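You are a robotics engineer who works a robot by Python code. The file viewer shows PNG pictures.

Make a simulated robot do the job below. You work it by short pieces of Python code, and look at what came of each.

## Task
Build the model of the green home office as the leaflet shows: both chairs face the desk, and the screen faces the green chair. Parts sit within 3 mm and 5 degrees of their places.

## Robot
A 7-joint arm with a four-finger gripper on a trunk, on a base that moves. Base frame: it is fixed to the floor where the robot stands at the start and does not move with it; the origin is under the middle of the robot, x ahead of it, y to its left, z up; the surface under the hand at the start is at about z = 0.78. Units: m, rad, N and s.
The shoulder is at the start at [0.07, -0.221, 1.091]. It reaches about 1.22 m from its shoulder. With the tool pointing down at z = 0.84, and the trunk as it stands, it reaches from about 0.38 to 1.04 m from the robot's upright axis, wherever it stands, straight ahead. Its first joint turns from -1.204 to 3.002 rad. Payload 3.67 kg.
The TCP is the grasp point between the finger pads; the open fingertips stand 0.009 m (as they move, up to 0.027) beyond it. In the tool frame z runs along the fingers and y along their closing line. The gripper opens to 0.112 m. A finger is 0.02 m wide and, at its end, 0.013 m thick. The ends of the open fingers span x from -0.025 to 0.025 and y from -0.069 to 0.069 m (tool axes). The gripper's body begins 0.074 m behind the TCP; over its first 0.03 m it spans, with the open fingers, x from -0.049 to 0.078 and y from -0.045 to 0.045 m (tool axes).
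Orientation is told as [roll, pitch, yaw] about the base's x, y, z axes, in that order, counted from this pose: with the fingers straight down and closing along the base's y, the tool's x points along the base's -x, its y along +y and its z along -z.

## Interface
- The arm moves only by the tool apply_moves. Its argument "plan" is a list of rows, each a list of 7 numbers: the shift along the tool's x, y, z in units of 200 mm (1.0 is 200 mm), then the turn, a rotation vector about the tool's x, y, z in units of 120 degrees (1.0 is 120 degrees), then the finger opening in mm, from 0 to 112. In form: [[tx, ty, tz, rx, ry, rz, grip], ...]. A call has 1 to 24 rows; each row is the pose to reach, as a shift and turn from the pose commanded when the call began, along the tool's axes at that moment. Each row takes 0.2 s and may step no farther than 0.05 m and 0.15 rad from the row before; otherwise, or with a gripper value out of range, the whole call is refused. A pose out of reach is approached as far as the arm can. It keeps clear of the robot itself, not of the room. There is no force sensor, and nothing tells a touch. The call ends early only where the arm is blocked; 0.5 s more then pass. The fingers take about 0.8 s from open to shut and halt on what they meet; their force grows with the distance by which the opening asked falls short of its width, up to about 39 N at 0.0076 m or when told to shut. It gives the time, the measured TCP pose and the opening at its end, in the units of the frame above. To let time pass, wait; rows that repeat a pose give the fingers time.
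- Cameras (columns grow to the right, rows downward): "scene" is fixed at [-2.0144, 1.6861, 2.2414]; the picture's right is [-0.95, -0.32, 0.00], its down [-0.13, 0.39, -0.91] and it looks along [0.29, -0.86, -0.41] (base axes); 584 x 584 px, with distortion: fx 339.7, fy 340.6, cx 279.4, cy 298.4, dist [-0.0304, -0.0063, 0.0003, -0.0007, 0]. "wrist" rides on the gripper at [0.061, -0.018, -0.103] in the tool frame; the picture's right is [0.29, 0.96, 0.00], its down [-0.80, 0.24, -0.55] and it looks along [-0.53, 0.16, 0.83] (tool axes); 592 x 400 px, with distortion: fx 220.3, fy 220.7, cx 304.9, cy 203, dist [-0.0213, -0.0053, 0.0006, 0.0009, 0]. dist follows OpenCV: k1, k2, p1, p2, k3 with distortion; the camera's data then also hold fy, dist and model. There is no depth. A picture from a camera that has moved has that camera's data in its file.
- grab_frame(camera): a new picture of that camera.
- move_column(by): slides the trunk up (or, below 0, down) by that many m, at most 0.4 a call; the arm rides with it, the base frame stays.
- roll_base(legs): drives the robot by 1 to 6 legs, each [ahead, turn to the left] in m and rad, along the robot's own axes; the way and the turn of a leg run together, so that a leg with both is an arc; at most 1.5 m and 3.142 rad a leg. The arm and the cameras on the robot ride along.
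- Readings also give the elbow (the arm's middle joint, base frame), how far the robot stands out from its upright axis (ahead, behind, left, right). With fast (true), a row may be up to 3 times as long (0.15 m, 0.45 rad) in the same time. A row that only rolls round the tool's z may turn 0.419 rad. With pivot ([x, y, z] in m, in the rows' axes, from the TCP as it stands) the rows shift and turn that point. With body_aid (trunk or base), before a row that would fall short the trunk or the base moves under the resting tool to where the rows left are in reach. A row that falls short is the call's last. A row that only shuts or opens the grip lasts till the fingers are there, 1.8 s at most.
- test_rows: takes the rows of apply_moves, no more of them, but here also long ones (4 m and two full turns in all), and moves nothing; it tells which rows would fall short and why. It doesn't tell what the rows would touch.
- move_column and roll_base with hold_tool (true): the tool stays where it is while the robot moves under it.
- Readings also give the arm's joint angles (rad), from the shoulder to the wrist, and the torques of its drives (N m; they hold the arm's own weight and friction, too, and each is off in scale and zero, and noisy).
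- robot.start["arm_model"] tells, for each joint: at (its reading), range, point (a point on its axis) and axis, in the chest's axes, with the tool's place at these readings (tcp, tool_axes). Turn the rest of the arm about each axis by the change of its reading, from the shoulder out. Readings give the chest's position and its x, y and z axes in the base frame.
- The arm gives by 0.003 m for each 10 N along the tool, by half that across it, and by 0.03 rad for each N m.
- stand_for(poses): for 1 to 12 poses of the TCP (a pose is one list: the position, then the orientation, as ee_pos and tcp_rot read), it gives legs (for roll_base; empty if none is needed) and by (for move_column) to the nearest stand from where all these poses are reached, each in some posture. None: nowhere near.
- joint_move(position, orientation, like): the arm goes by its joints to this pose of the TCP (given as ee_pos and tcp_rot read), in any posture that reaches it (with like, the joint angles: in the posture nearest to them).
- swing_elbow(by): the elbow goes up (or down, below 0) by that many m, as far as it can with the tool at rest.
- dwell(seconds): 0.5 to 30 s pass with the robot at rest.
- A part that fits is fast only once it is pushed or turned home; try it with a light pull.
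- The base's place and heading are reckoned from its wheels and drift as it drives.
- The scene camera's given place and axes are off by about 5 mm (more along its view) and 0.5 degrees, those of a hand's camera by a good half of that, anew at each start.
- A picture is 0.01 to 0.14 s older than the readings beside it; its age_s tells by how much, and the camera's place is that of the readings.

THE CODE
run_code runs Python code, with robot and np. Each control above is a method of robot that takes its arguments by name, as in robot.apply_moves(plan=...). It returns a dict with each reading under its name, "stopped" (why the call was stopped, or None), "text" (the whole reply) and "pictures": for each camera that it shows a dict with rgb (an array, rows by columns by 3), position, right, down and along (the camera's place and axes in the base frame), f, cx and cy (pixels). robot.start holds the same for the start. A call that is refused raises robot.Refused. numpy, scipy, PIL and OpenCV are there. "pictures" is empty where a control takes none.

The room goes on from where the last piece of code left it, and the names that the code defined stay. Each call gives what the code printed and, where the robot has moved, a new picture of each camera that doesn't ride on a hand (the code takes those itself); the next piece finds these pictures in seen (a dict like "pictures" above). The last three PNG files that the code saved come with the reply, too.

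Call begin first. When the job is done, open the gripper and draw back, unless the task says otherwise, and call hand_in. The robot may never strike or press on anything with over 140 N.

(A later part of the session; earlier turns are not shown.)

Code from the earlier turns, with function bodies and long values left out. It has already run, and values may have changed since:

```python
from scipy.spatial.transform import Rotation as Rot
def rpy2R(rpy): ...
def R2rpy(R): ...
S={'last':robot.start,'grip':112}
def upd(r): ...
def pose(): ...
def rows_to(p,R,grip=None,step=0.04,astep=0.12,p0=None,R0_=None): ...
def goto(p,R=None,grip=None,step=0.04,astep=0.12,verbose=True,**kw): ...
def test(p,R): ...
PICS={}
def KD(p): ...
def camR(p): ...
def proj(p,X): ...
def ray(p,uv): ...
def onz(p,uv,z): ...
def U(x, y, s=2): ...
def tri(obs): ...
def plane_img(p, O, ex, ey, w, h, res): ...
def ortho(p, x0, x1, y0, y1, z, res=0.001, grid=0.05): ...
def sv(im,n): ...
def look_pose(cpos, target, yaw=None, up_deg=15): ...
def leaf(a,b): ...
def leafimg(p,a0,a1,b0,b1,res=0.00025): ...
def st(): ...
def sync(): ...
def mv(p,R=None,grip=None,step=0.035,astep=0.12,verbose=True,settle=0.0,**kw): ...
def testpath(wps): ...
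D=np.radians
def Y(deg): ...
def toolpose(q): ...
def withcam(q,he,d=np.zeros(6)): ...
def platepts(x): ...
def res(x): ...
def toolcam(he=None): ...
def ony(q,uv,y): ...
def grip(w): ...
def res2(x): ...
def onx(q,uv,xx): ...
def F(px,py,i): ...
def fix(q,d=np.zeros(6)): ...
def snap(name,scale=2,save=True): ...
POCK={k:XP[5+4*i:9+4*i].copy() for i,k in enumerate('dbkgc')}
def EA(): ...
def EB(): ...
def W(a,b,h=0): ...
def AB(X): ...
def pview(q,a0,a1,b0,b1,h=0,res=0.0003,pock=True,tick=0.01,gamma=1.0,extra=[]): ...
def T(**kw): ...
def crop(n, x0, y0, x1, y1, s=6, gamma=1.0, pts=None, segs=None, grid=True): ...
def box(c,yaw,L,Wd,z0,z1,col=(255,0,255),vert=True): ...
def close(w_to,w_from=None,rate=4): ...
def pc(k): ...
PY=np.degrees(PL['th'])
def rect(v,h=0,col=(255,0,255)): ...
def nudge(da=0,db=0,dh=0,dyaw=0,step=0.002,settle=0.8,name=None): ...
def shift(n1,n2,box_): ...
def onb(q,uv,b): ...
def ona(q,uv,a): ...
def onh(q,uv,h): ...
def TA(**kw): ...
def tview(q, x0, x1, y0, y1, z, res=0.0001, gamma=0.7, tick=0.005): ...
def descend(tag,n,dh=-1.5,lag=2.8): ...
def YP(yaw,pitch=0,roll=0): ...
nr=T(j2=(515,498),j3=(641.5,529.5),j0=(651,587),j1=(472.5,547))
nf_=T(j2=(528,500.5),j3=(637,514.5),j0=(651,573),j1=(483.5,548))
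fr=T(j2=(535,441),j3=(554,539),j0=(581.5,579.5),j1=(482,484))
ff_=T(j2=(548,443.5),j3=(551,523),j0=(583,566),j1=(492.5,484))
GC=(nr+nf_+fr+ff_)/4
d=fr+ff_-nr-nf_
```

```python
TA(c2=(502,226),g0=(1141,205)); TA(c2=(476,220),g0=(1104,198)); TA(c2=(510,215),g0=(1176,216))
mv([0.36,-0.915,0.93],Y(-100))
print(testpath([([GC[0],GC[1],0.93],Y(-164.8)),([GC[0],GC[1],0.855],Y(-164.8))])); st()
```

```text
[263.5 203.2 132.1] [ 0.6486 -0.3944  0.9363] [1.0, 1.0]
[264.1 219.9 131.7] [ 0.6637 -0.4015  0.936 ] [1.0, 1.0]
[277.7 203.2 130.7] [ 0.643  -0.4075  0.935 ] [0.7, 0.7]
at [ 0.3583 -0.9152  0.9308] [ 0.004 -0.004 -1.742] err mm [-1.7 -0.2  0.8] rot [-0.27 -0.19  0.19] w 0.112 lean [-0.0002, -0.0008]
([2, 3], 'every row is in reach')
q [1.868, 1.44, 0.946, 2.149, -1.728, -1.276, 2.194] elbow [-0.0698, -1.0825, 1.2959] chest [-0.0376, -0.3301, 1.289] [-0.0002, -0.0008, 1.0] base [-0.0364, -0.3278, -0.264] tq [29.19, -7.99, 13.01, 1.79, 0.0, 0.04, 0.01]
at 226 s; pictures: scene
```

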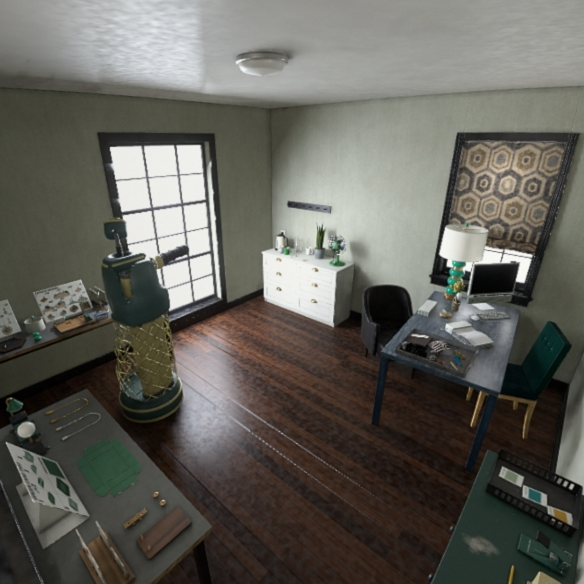

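```python
mv([GC[0],GC[1],0.93],Y(-164.8),grip=50,astep=0.08); st()
mv([GC[0],GC[1],0.885],Y(-164.8),step=0.015,settle=0.8); snap('k0',save=False); st()
def inhand(q,z):
    tp,tR=toolpose(q); return (tR.T@(np.array(z)-tp).T).T
print(np.round(1000*inhand(PICS['k0'],[GC]),1))
zt=inhand(PICS['k0'],[GC])[0,2]
sv(tview(PICS['k0'],-0.035,0.045,-0.04,0.04,zt),'x')
```

```text
at [ 0.358  -0.9156  0.931 ] [ 0.006  0.002 -2.876] err mm [-0.4 -0.3  1. ] rot [-0.3  -0.2   0.02] w 0.0498 lean [0.0, -0.0006]
q [2.395, 0.365, -0.323, 2.154, -0.204, -0.169, 2.327] elbow [0.2606, -0.8448, 1.6182] chest [-0.0373, -0.3298, 1.2886] [0.0, -0.0006, 1.0] base [-0.0364, -0.3278, -0.264] tq [47.38, -9.97, 0.4, -4.22, -0.16, -0.06, 0.02]
at [ 0.3576 -0.9156  0.8849] [ 0.006  0.002 -2.876] err mm [-0.8 -0.3 -0.1] rot [-0.3  -0.2   0.02] w 0.0501 lean [0.0001, -0.0005]
q [2.295, 0.384, -0.297, 2.122, -0.187, -0.106, 2.311] elbow [0.2839, -0.8584, 1.5815] chest [-0.0373, -0.3297, 1.2886] [0.0001, -0.0005, 1.0] base [-0.0364, -0.3278, -0.264] tq [50.55, -9.34, 0.31, -3.33, -0.15, -0.01, 0.0]
[[ 1.1  0.5 36.1]]
at 237 s; pictures: scene, x.png
```

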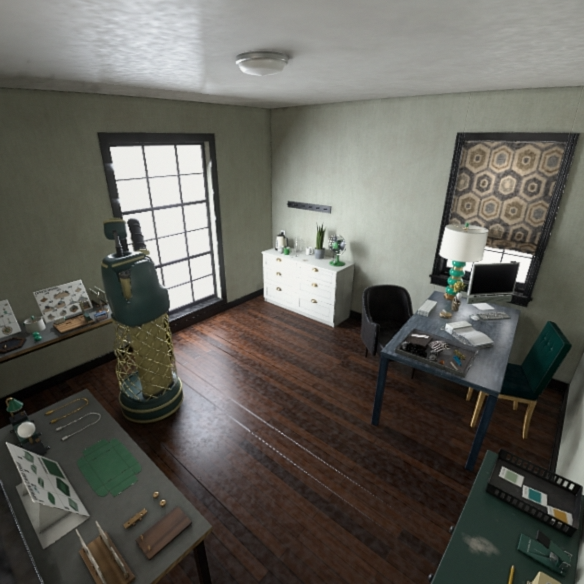

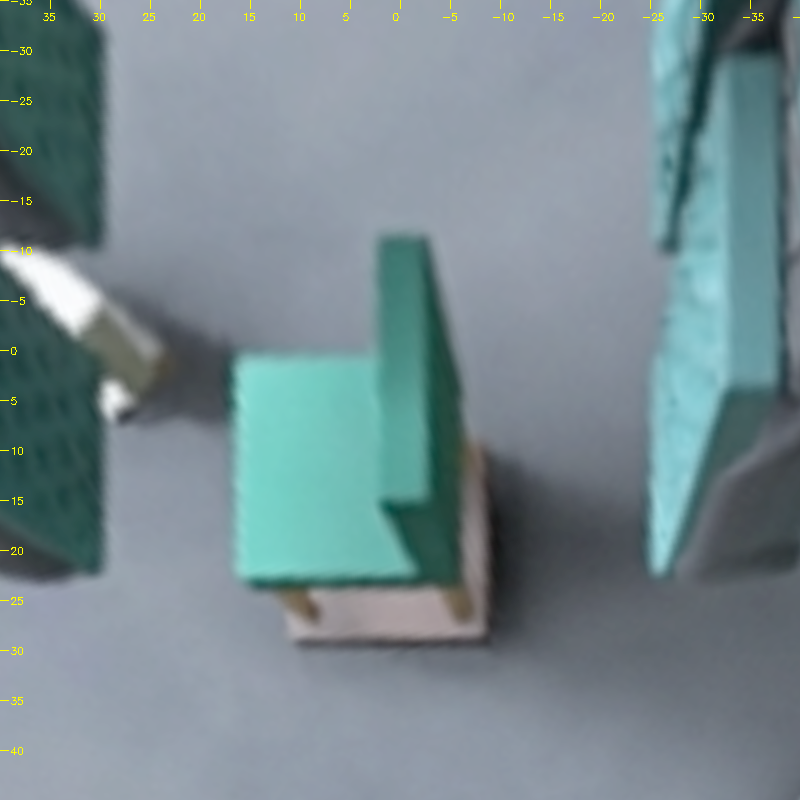

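```python
def tnudge(dx=0,dy=0,dz=0,dyaw=0,step=0.008,settle=0.6):
    p,R=S['cmd']; return mv(p+R@np.array([dx,dy,dz])/1000,Rot.from_euler('z',dyaw,degrees=True).as_matrix()@R,step=step,settle=settle)
grip(24)
tnudge(1.5,-0.3,29); snap('k1',save=False)
zt=inhand(PICS['k1'],[GC])[0,2]; print(zt)
sv(tview(PICS['k1'],-0.035,0.045,-0.04,0.04,zt),'x')
```

```text
grip 24 -> 0.0235
at [ 0.3592 -0.9147  0.857 ] [ 0.006  0.002 -2.876] err mm [-0.6 -0.1  1. ] rot [-0.3  -0.2   0.02] w 0.0242 lean [0.0, -0.0005]
0.008420301271127688
at 240 s; pictures: scene, x.png
```

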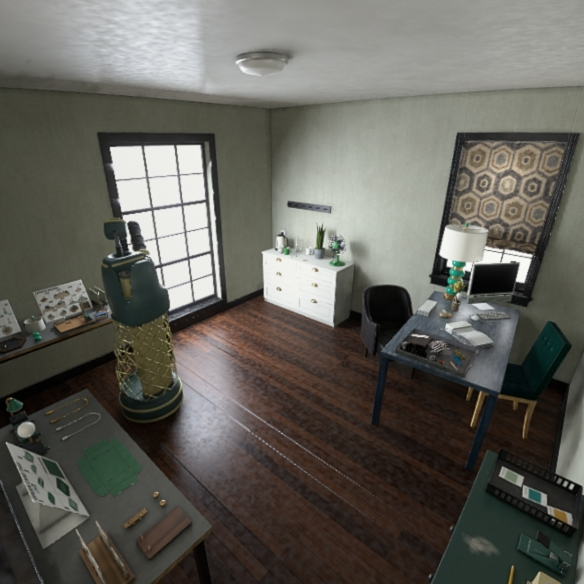

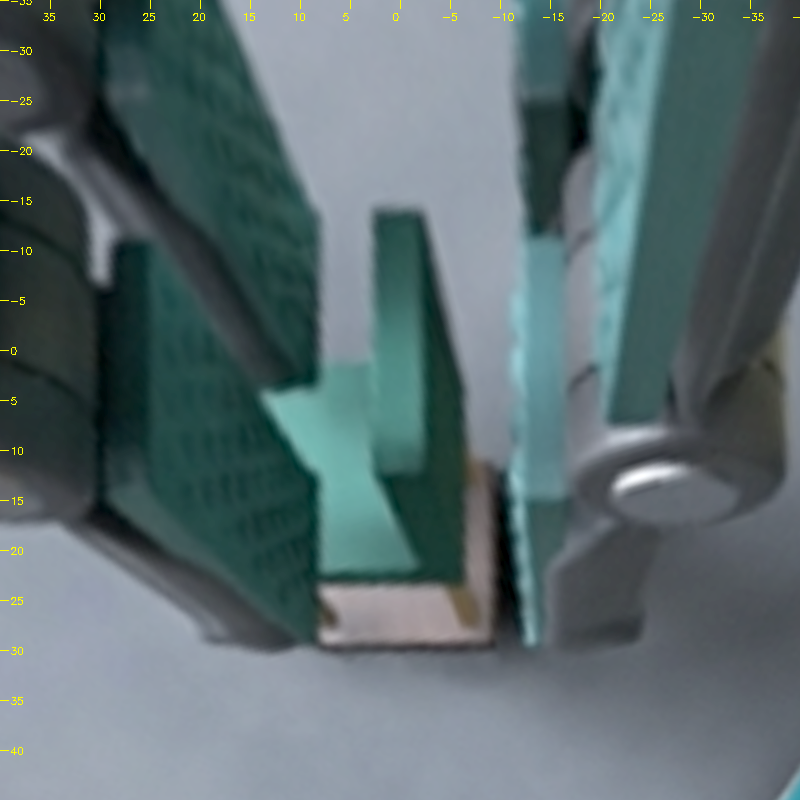

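```python
tnudge(-2.5,0.3,0,step=0.002)
close(1.0,rate=3.5); snap('k2',save=False); GR=toolpose(PICS['k2']); print(GR[0])
mv(S['cmd'][0]+[0,0,0.04],step=0.008,settle=0.6); snap('k3')
zb=GR[0][2]-0.7868; print(zb)
sv(np.hstack([tview(PICS[n],-0.02,0.03,-0.02,0.035,zb) for n in ('k2','k3')]),'x')
```

```text
at [ 0.3575 -0.9162  0.8575] [ 0.006  0.002 -2.876] err mm [ 0.  -0.6  1.5] rot [-0.3  -0.2   0.02] w 0.0242 lean [0.0, -0.0006]
closed to 1.0 reads 0.0058
[ 0.35695068 -0.91594736  0.85666848]
at [ 0.3567 -0.9175  0.8967] [ 0.002  0.002 -2.877] err mm [-0.8 -1.9  0.7] rot [-0.08 -0.14 -0.04] w 0.0058 lean [0.0001, -0.0006]
0.0698684820783878
at 246 s; pictures: scene, k3.png, x.png
```

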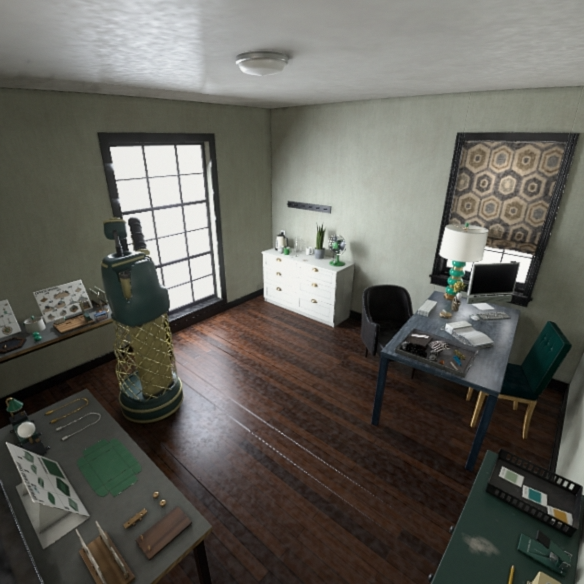

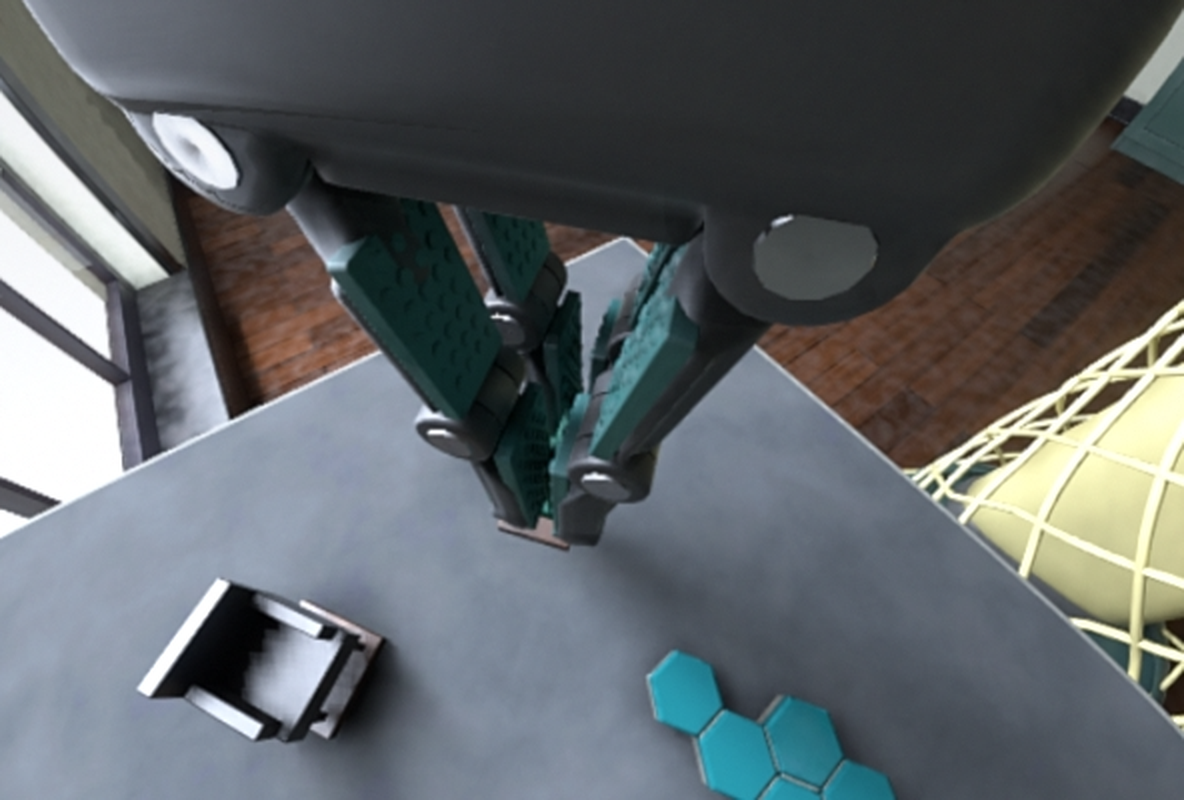

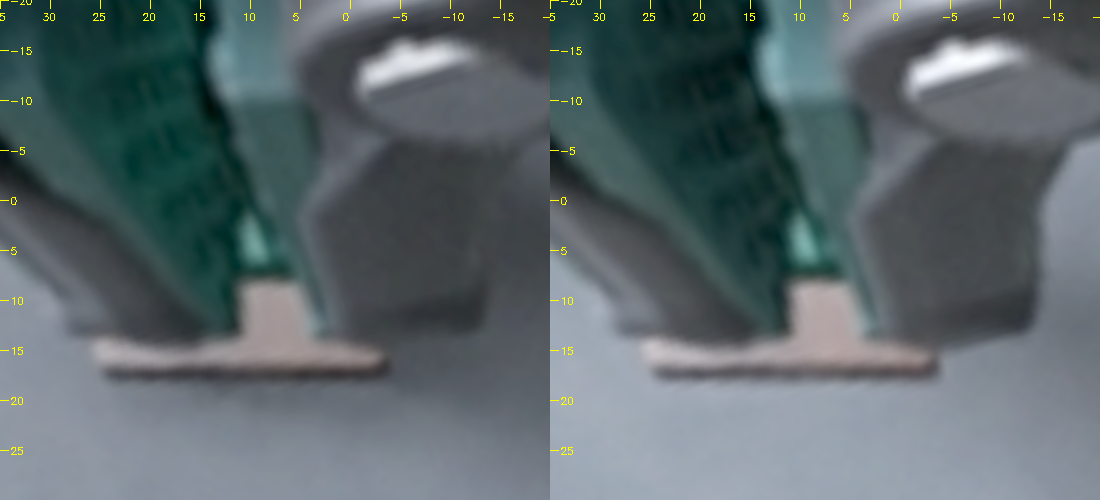

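```python
mv([0.38,-0.88,1.0],verbose=False)
mv([0.38,-0.85,1.08],Y(-60),astep=0.08); st()
mv([0.42,-0.45,1.12],Y(-30),verbose=False)
mv(W(0.20,0.10,0.25),Y(PY),verbose=False)
mv(W(0.19,0.157,0.12),Y(PY),verbose=False)
mv(W(0.19,0.165,0.09),Y(PY),settle=0.8); snap('m0'); st()
sv(pview(PICS['m0'],0.14,0.29,0.08,0.22,res=0.00015,gamma=0.7),'x')
```

```text
at [ 0.3791 -0.8508  1.0815] [ 0.003  0.002 -1.05 ] err mm [-0.9 -0.8  1.5] rot [ 0.19 -0.09 -0.16] w 0.0058 lean [-0.0002, -0.0003]
q [2.766, 0.56, -0.106, 2.25, -0.911, -0.607, 1.258] elbow [0.0851, -0.8835, 1.6833] chest [-0.037, -0.3289, 1.2881] [-0.0002, -0.0003, 1.0] base [-0.0364, -0.3278, -0.264] tq [35.89, -14.64, 5.78, -7.03, -0.02, 0.06, 0.12]
at [ 0.6427 -0.3098  0.8947] [ 0.002 -0.002 -0.402] err mm [0.4 2.  0.4] rot [ 0.06 -0.15  0.05] w 0.0058 lean [0.0002, -0.0001]
q [2.061, -0.26, 0.606, 1.642, -0.796, -0.6, 1.353] elbow [0.4494, -0.5324, 1.497] chest [-0.0371, -0.329, 1.2882] [0.0002, -0.0001, 1.0] base [-0.0364, -0.3278, -0.264] tq [61.03, 7.82, 6.08, -7.15, -0.06, 0.0, 0.01]
at 260 s; pictures: scene, m0.png, x.png
```

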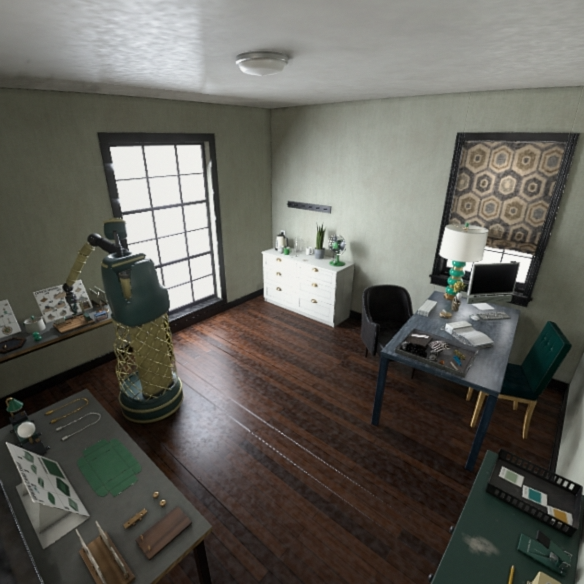

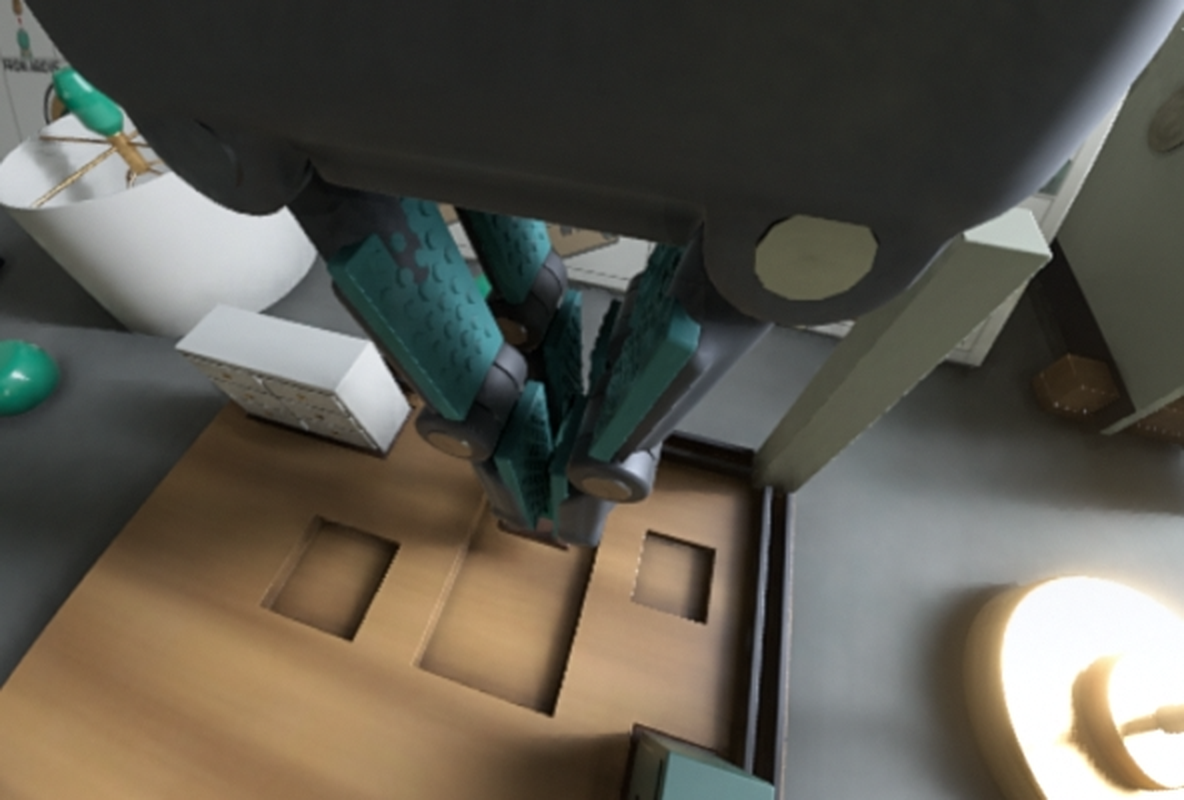

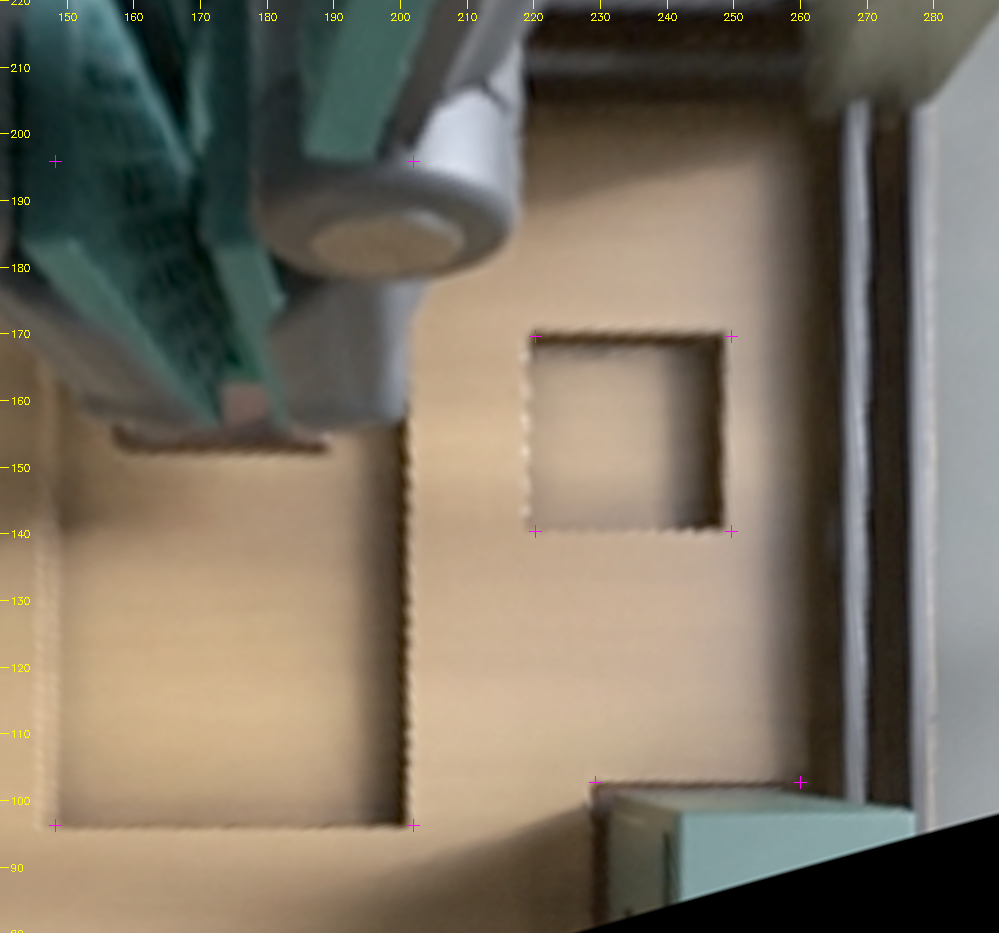

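```python
POCK['g']=np.array([0.2186,0.2488,0.1405,0.1705]); POCK['k']=np.array([0.1467,0.2015,0.0961,0.1965])
mv(W(0.2447,0.1577,0.09),step=0.015,verbose=False)
nudge(0,0,-11,step=0.004,name='m1')
sv(pview(PICS['m1'],0.19,0.27,0.09,0.16,res=0.0001,gamma=0.6,tick=0.005),'y')
```

```text
cmd [244.7 157.7  79. ] meas [245.1 156.8  79.2] rot [ 0.03 -0.12 -0.  ] w 0.0058 tq [60.81, 6.94, 5.6, -6.66, -0.17, -0.12, 0.01]
at 264 s; pictures: scene, y.png
```

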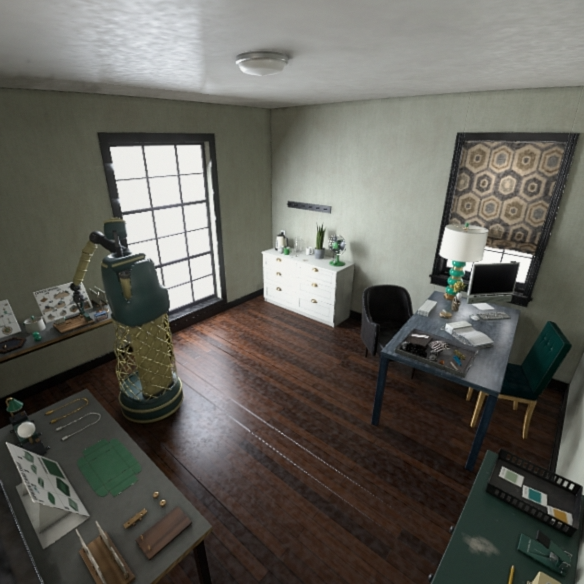

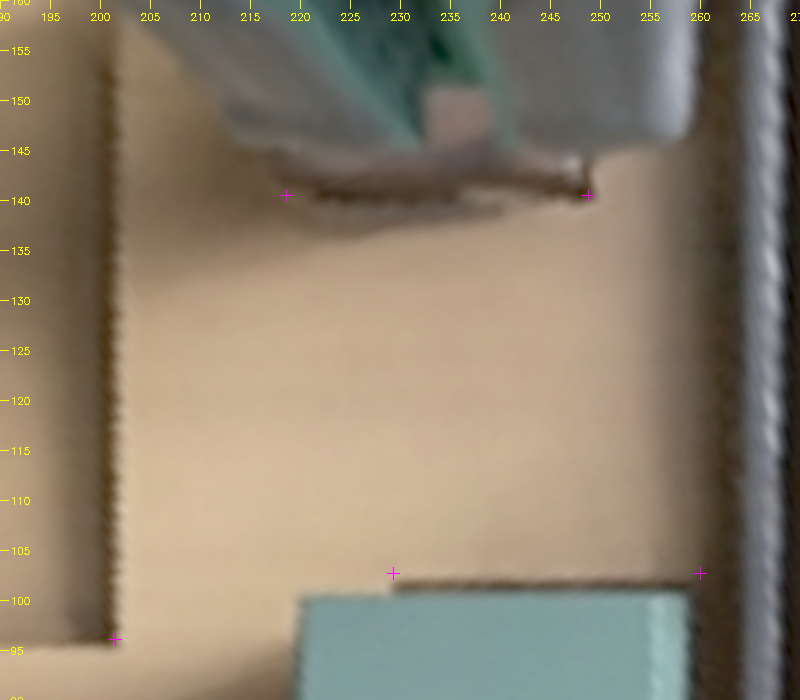

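```python
n=descend('m2',9,lag=2.3)
sv(pview(PICS[n],0.19,0.27,0.09,0.16,res=0.0001,gamma=0.6,tick=0.005),'y')
```

```text
cmd [244.7 157.7  77.5] meas [245.3 157.3  78.1] rot [ 0.01 -0.17  0.  ] w 0.0058 tq [61.04, 6.85, 5.21, -6.59, -0.1, 0.07, -0.04]
cmd [244.7 157.7  76. ] meas [244.8 158.1  75.9] rot [ 0.05 -0.13  0.05] w 0.0058 tq [59.96, 6.1, 5.6, -6.22, -0.09, 0.09, 0.1]
cmd [244.7 157.7  74.5] meas [244.9 157.9  75.7] rot [-0.07 -0.18  0.06] w 0.0058 tq [56.04, 5.33, 5.82, -5.73, 0.11, 0.45, 0.0]
cmd [244.7 157.7  73. ] meas [244.8 157.8  73.1] rot [-0.29 -0.12  0.02] w 0.0058 tq [59.18, 5.72, 6.37, -6.39, 0.12, 0.63, 0.08]
cmd [244.7 157.7  71.5] meas [244.9 157.6  71.9] rot [-0.23 -0.04 -0.05] w 0.0058 tq [60.32, 6.2, 6.75, -6.85, 0.09, 0.65, 0.02]
cmd [244.7 157.7  70. ] meas [245.3 156.9  68.8] rot [-0.01 -0.11 -0.01] w 0.0058 tq [59.5, 6.91, 6.06, -6.49, -0.07, 0.31, 0.06]
cmd [244.7 157.7  68.5] meas [245.9 157.2  68.8] rot [0.03 0.1  0.03] w 0.0058 tq [59.12, 6.57, 5.28, -7.46, -0.19, 0.56, 0.03]
cmd [244.7 157.7  67. ] meas [245.2 156.8  69.3] rot [ 0.01 -0.14  0.01] w 0.0058 tq [54.95, 4.91, 5.84, -6.21, 0.02, 0.53, 0.06]
stall
at 273 s; pictures: scene, y.png
```

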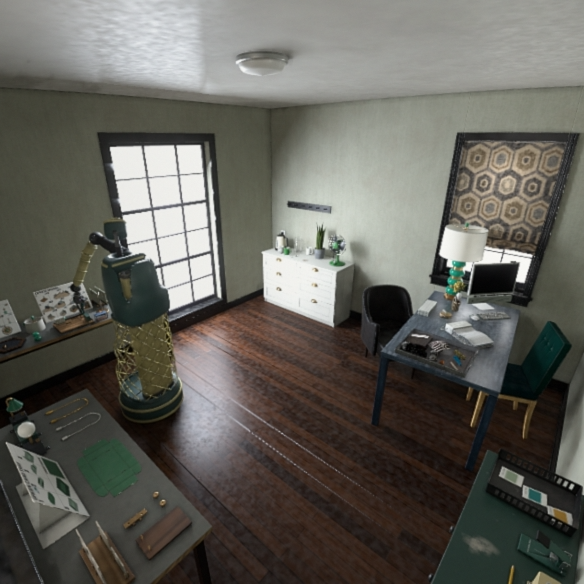

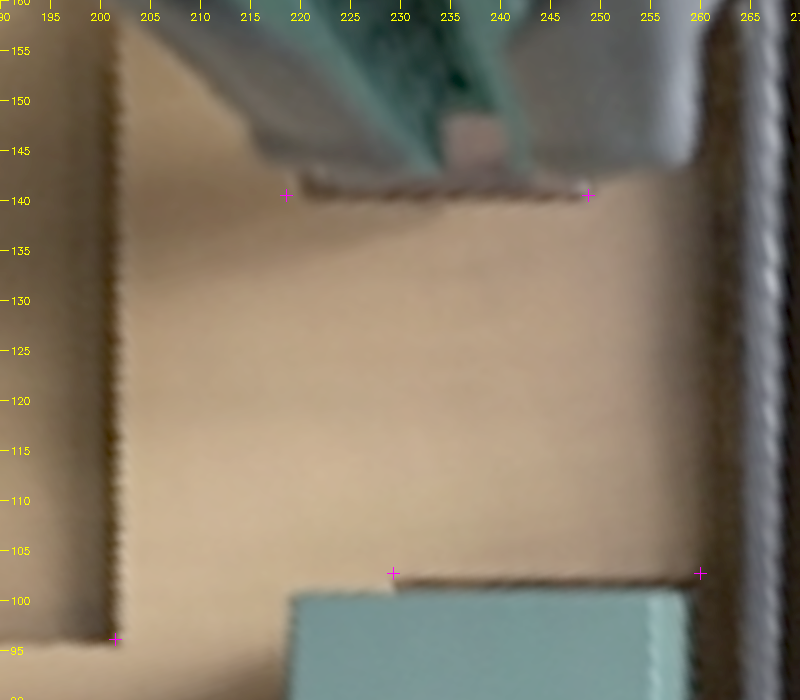

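```python
nudge(0,0,2)
grip(10); grip(20)
nudge(0,0,60,step=0.015,settle=0)
mv(W(0.22,0.09,0.15),Y(PY),verbose=False); grip(112); snap('n0')
mv(W(0.32,0.03,0.14),Y(PY),settle=0.7); snap('n1'); st()
sv(pview(PICS['n1'],0.27,0.44,-0.02,0.10,h=0.033,res=0.00015,gamma=1.0),'x')
```

```text
cmd [244.7 157.7  69. ] meas [246.3 156.6  68.5] rot [-0.09 -0.21 -0.07] w 0.0058 tq [57.02, 5.8, 6.31, -6.51, 0.15, 0.45, -0.06]
grip 10 -> 0.0098
grip 20 -> 0.02
cmd [244.7 157.7 129. ] meas [245.5 155.8 129.1] rot [-0.04 -0.11 -0.07] w 0.02 tq [58.77, 7.23, 5.67, -6.93, -0.13, -0.07, -0.03]
grip 112 -> 0.1116
at [ 0.4678 -0.3779  0.9437] [ 0.002 -0.004 -0.404] err mm [ 0.7  0.6 -0.6] rot [ 0.02 -0.26 -0.07] w 0.1116 lean [0.0001, -0.0003]
q [2.356, -0.267, 0.553, 2.15, -0.859, -0.288, 1.545] elbow [0.372, -0.5089, 1.6206] chest [-0.0362, -0.3295, 1.2886] [0.0001, -0.0003, 1.0] base [-0.0364, -0.3278, -0.264] tq [47.29, 9.28, 2.63, -4.48, -0.04, -0.01, -0.03]
at 283 s; pictures: scene, n0.png, n1.png, x.png
```

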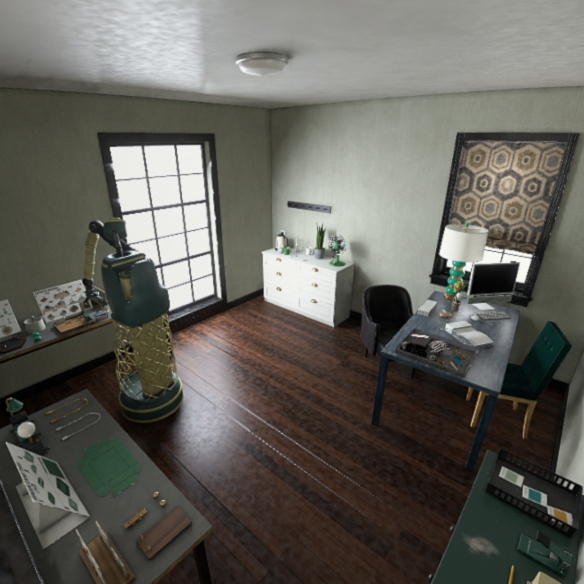

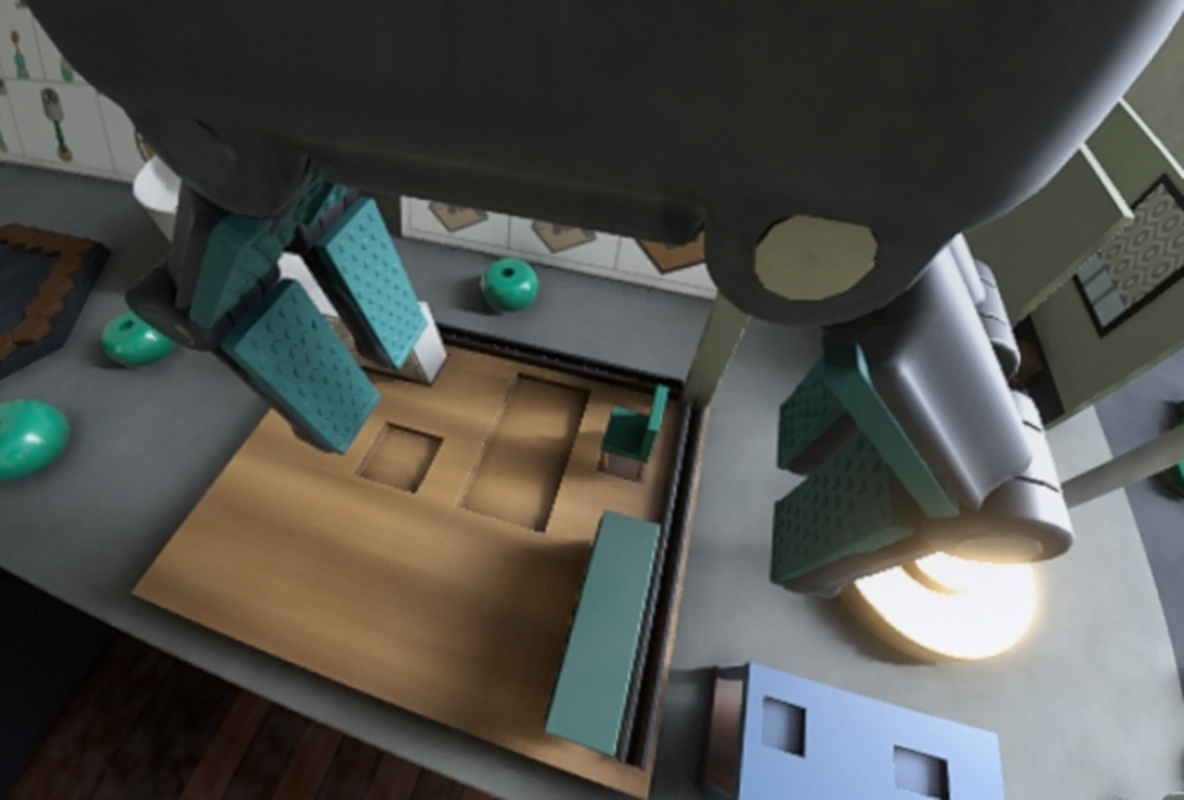

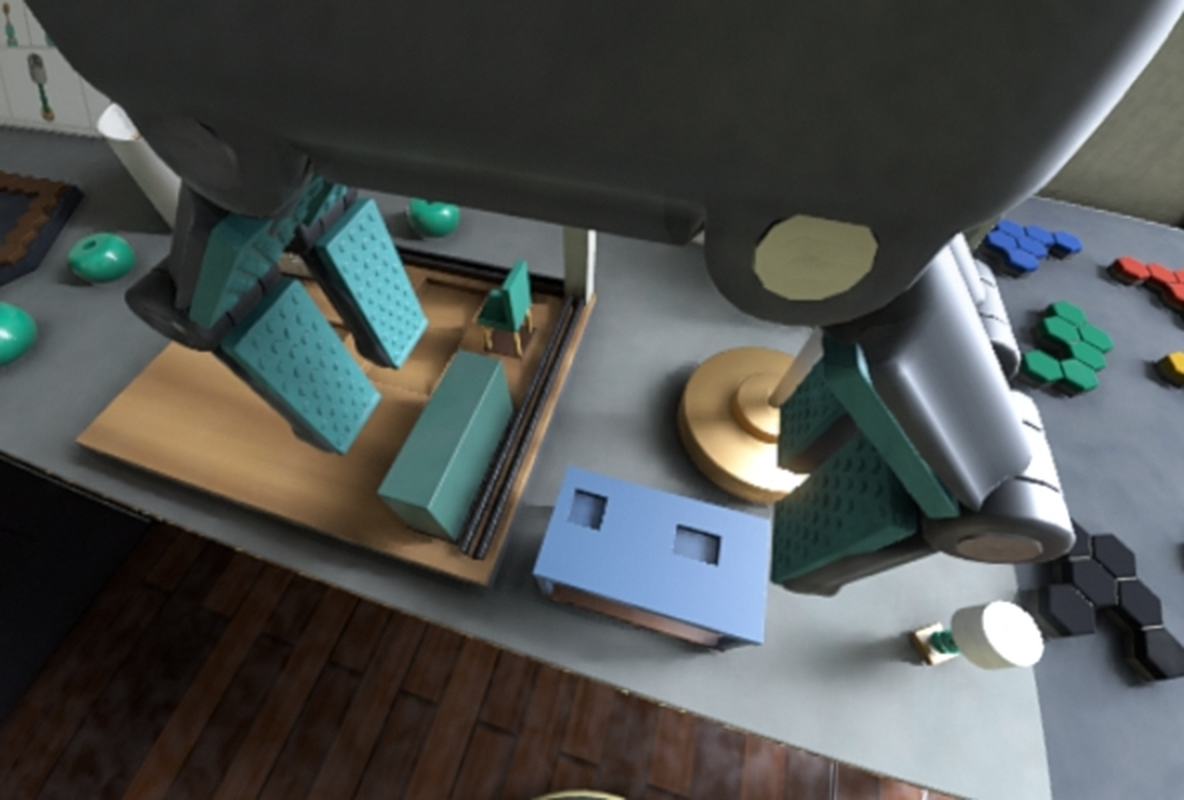

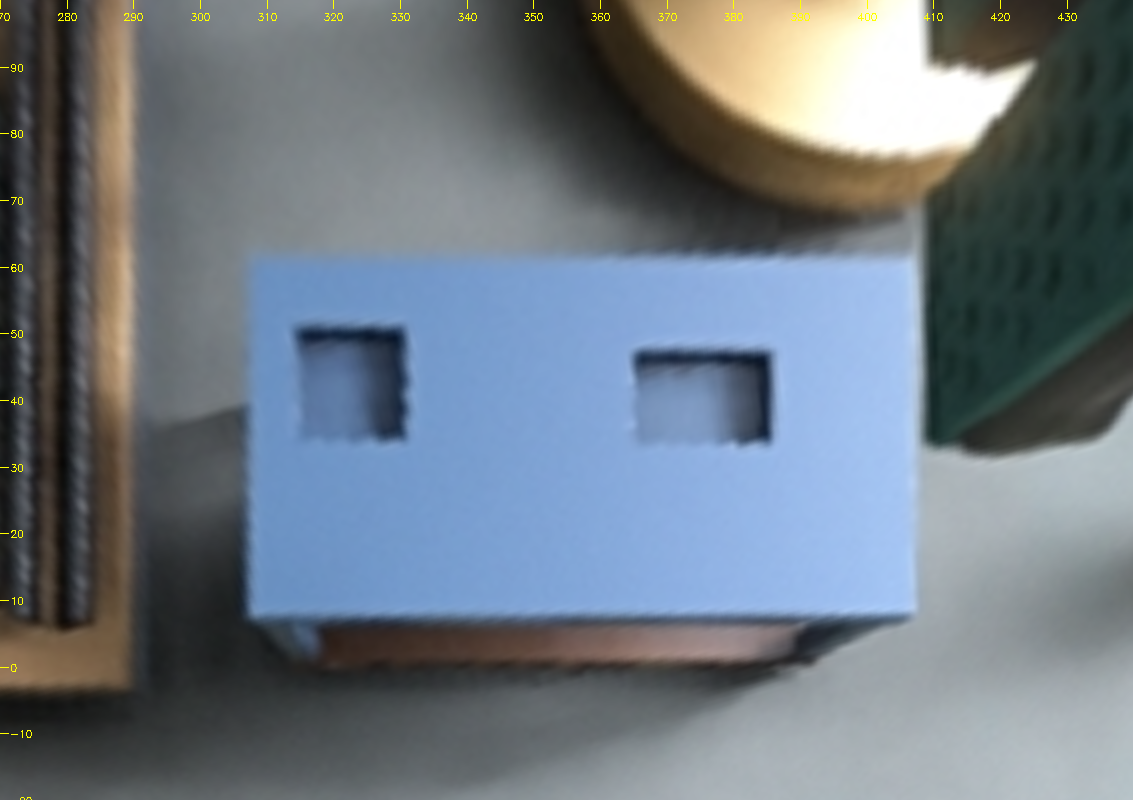

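```python
TA(n1=(570,466),n0=(749,662),i0=(889,569)); TA(n1=(770,518),n0=(997,734)); TA(n1=(534,573),c4=(950,660))
grip(80)
r=upd(robot.swing_elbow(by=-0.2)); st(); print(np.round(1000*(pose()[0]-S['cmd'][0]),1))
mv(W(0.34,0.03,0.14),Y(PY+90),verbose=False)
mv(W(0.357,0.0348,0.075),Y(PY+90),step=0.015,settle=0.7); snap('n2'); st()
sv(tview(PICS['n2'],-0.06,0.06,-0.045,0.045,inhand(PICS['n2'],[W(0.357,0.035,0.031)])[0,2],res=0.00012),'x')
```

```text
[308.4  61.   32.9] [ 0.5001 -0.3799  0.8371] [0.4, 0.6, 0.9]
[406.6  61.4  34.5] [ 0.4621 -0.4705  0.8388] [0.2, 0.2]
[307.8   7.5  32.6] [ 0.4512 -0.3585  0.8368] [0.2, 0.2]
grip 80 -> 0.0798
q [1.895, 0.227, 0.99, 2.152, -1.566, -0.984, 1.963] elbow [0.4246, -0.7762, 1.4325] chest [-0.0372, -0.3285, 1.2884] [-0.0001, 0.0006, 1.0] base [-0.0364, -0.3278, -0.264] tq [56.55, 1.5, 10.71, -0.42, -0.17, -0.02, 0.08]
[-0.3  0.9 -0.5]
at [ 0.4567 -0.4141  0.8787] [ 0.    -0.003  1.163] err mm [-0.3  0.3 -0.6] rot [ 0.16 -0.07 -0.28] w 0.0798 lean [0.0001, -0.0003]
q [1.82, 0.258, 0.888, 2.154, -1.71, -0.923, 0.422] elbow [0.4265, -0.7975, 1.3945] chest [-0.0369, -0.3291, 1.289] [0.0001, -0.0003, 1.0] base [-0.0364, -0.3278, -0.264] tq [56.78, 0.82, 10.67, 0.8, -0.14, -0.05, -0.01]
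at 291 s; pictures: scene, n2.png, x.png
```

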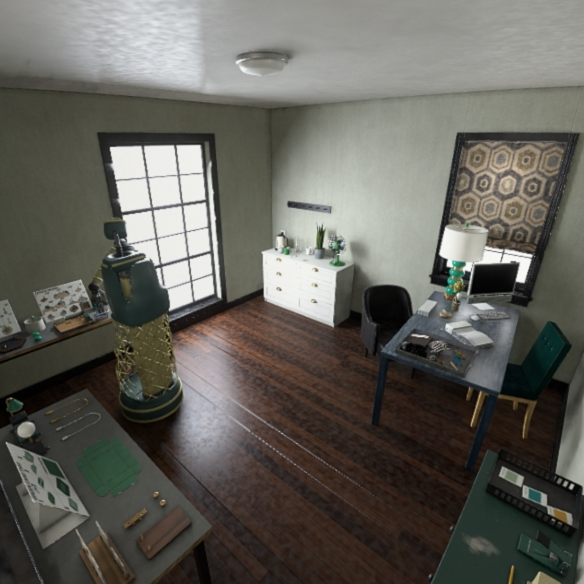

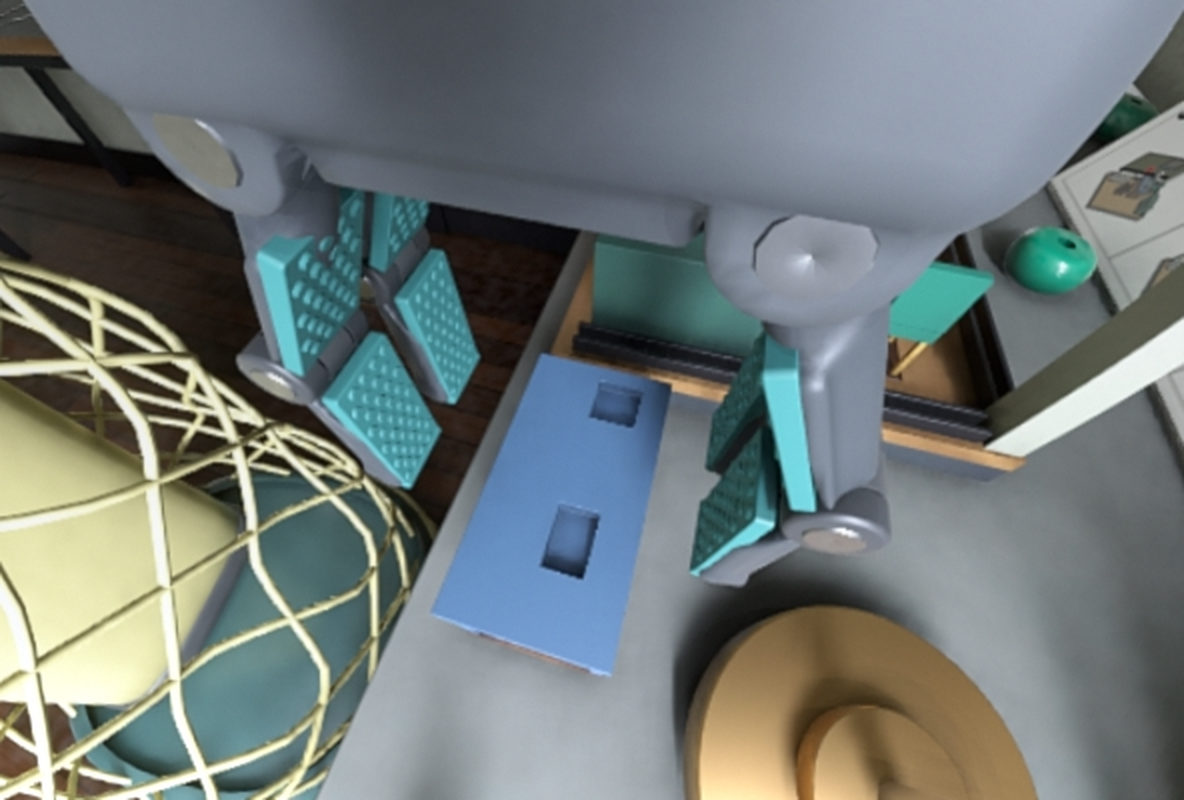

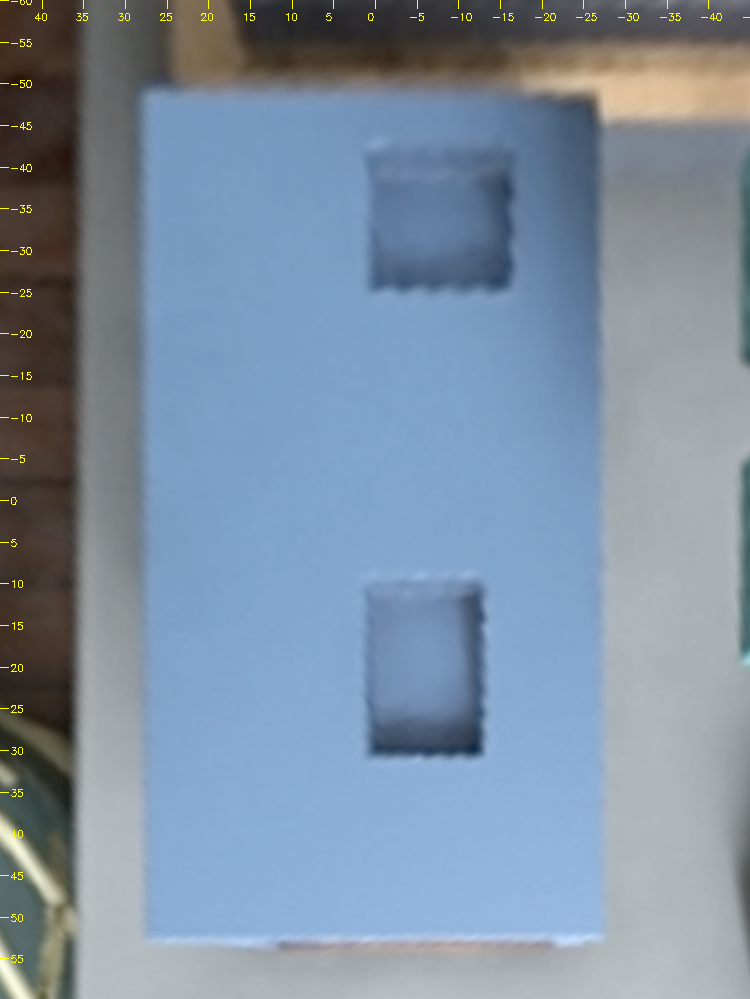

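```python
grip(68)
tnudge(3,0,31,dyaw=-0.3)
close(49); snap('n3',save=False); GR=toolpose(PICS['n3']); print(np.round(1000*AB(GR[0]),1))
nudge(0,0,45,step=0.008,name='n4')
zt=AB(GR[0])[2]-0.033; zb=GR[0][2]-0.7875; print(zt,zb)
sv(np.hstack([tview(PICS['n4'],-0.06,0.06,-0.04,0.04,z,res=0.00012) for z in (zt,zb)]),'x')
```

```text
grip 68 -> 0.0679
at [ 0.4534 -0.4155  0.8473] [-0.002  0.     1.165] err mm [-2.4  1.7 -1. ] rot [-0.05 -0.11  0.13] w 0.0679 lean [0.0001, -0.0003]
closed to 49 reads 0.0535
[358.7  32.4  42.7]
cmd [360.   34.8  89. ] meas [359.8  33.6  88.1] rot [-0.06 -0.05  0.17] w 0.0535 tq [57.18, 0.87, 10.92, 0.39, -0.09, -0.05, 0.05]
0.009713798144672797 0.0594754738333948
at 299 s; pictures: scene, x.png
```

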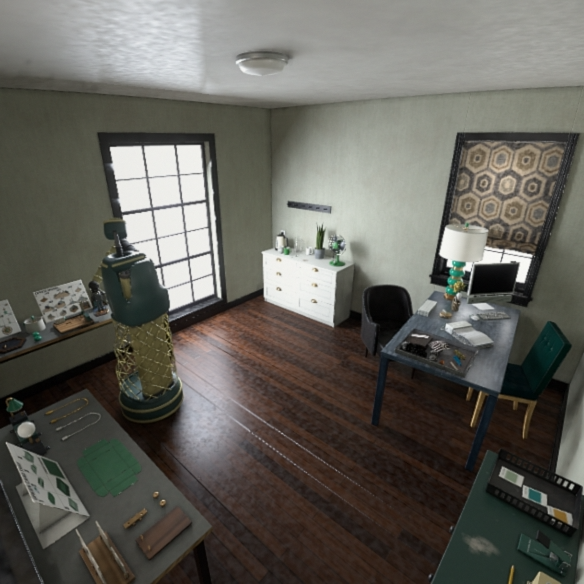

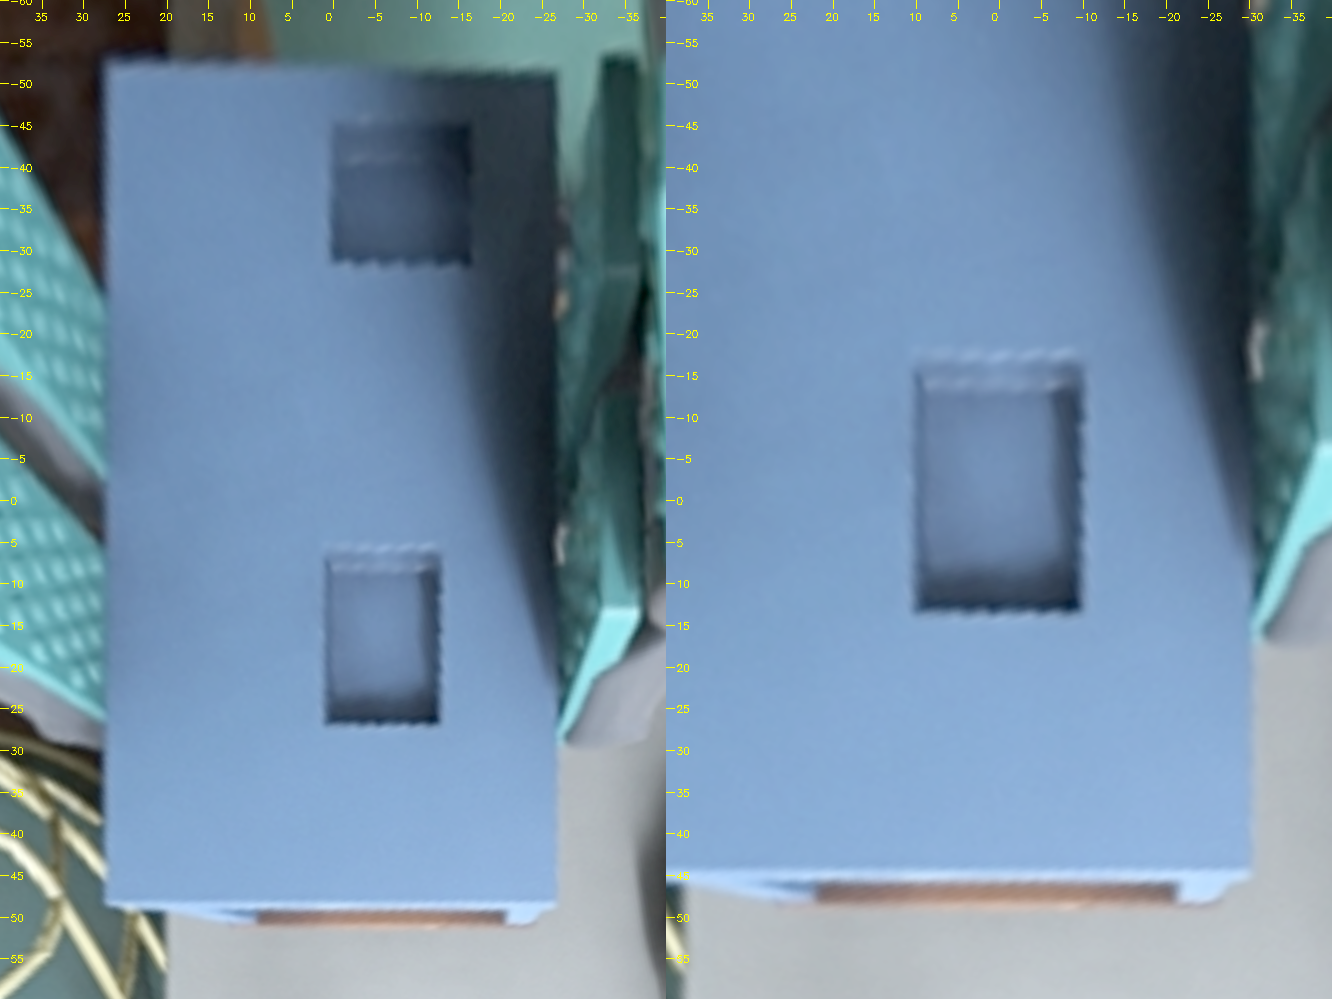

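```python
mv(W(0.35,0.035,0.17),verbose=False)
mv(W(0.18,0.05,0.17),verbose=False)
mv(W(0.17,0.08,0.17),Y(PY),verbose=False)
mv(W(0.1745,0.145,0.14),Y(PY),verbose=False)
mv(W(0.1748,0.145,0.085),step=0.015,settle=0.7); snap('o0'); st()
sv(pview(PICS['o0'],0.07,0.27,0.07,0.17,res=0.00016,gamma=0.6,tick=0.005),'y')
```

```text
at [ 0.6289 -0.2903  0.8884] [-0.002  0.002 -0.404] err mm [-0.9 -0.3 -0.9] rot [-0.06  0.15 -0.07] w 0.0535 lean [0.0002, -0.0002]
q [1.829, -0.051, 0.913, 1.649, -1.302, -0.904, 1.655] elbow [0.4754, -0.6412, 1.4006] chest [-0.0363, -0.3301, 1.2891] [0.0002, -0.0002, 1.0] base [-0.0364, -0.3278, -0.264] tq [64.2, 3.18, 11.42, -3.9, -0.04, 0.01, 0.05]
at 308 s; pictures: scene, o0.png, y.png
```

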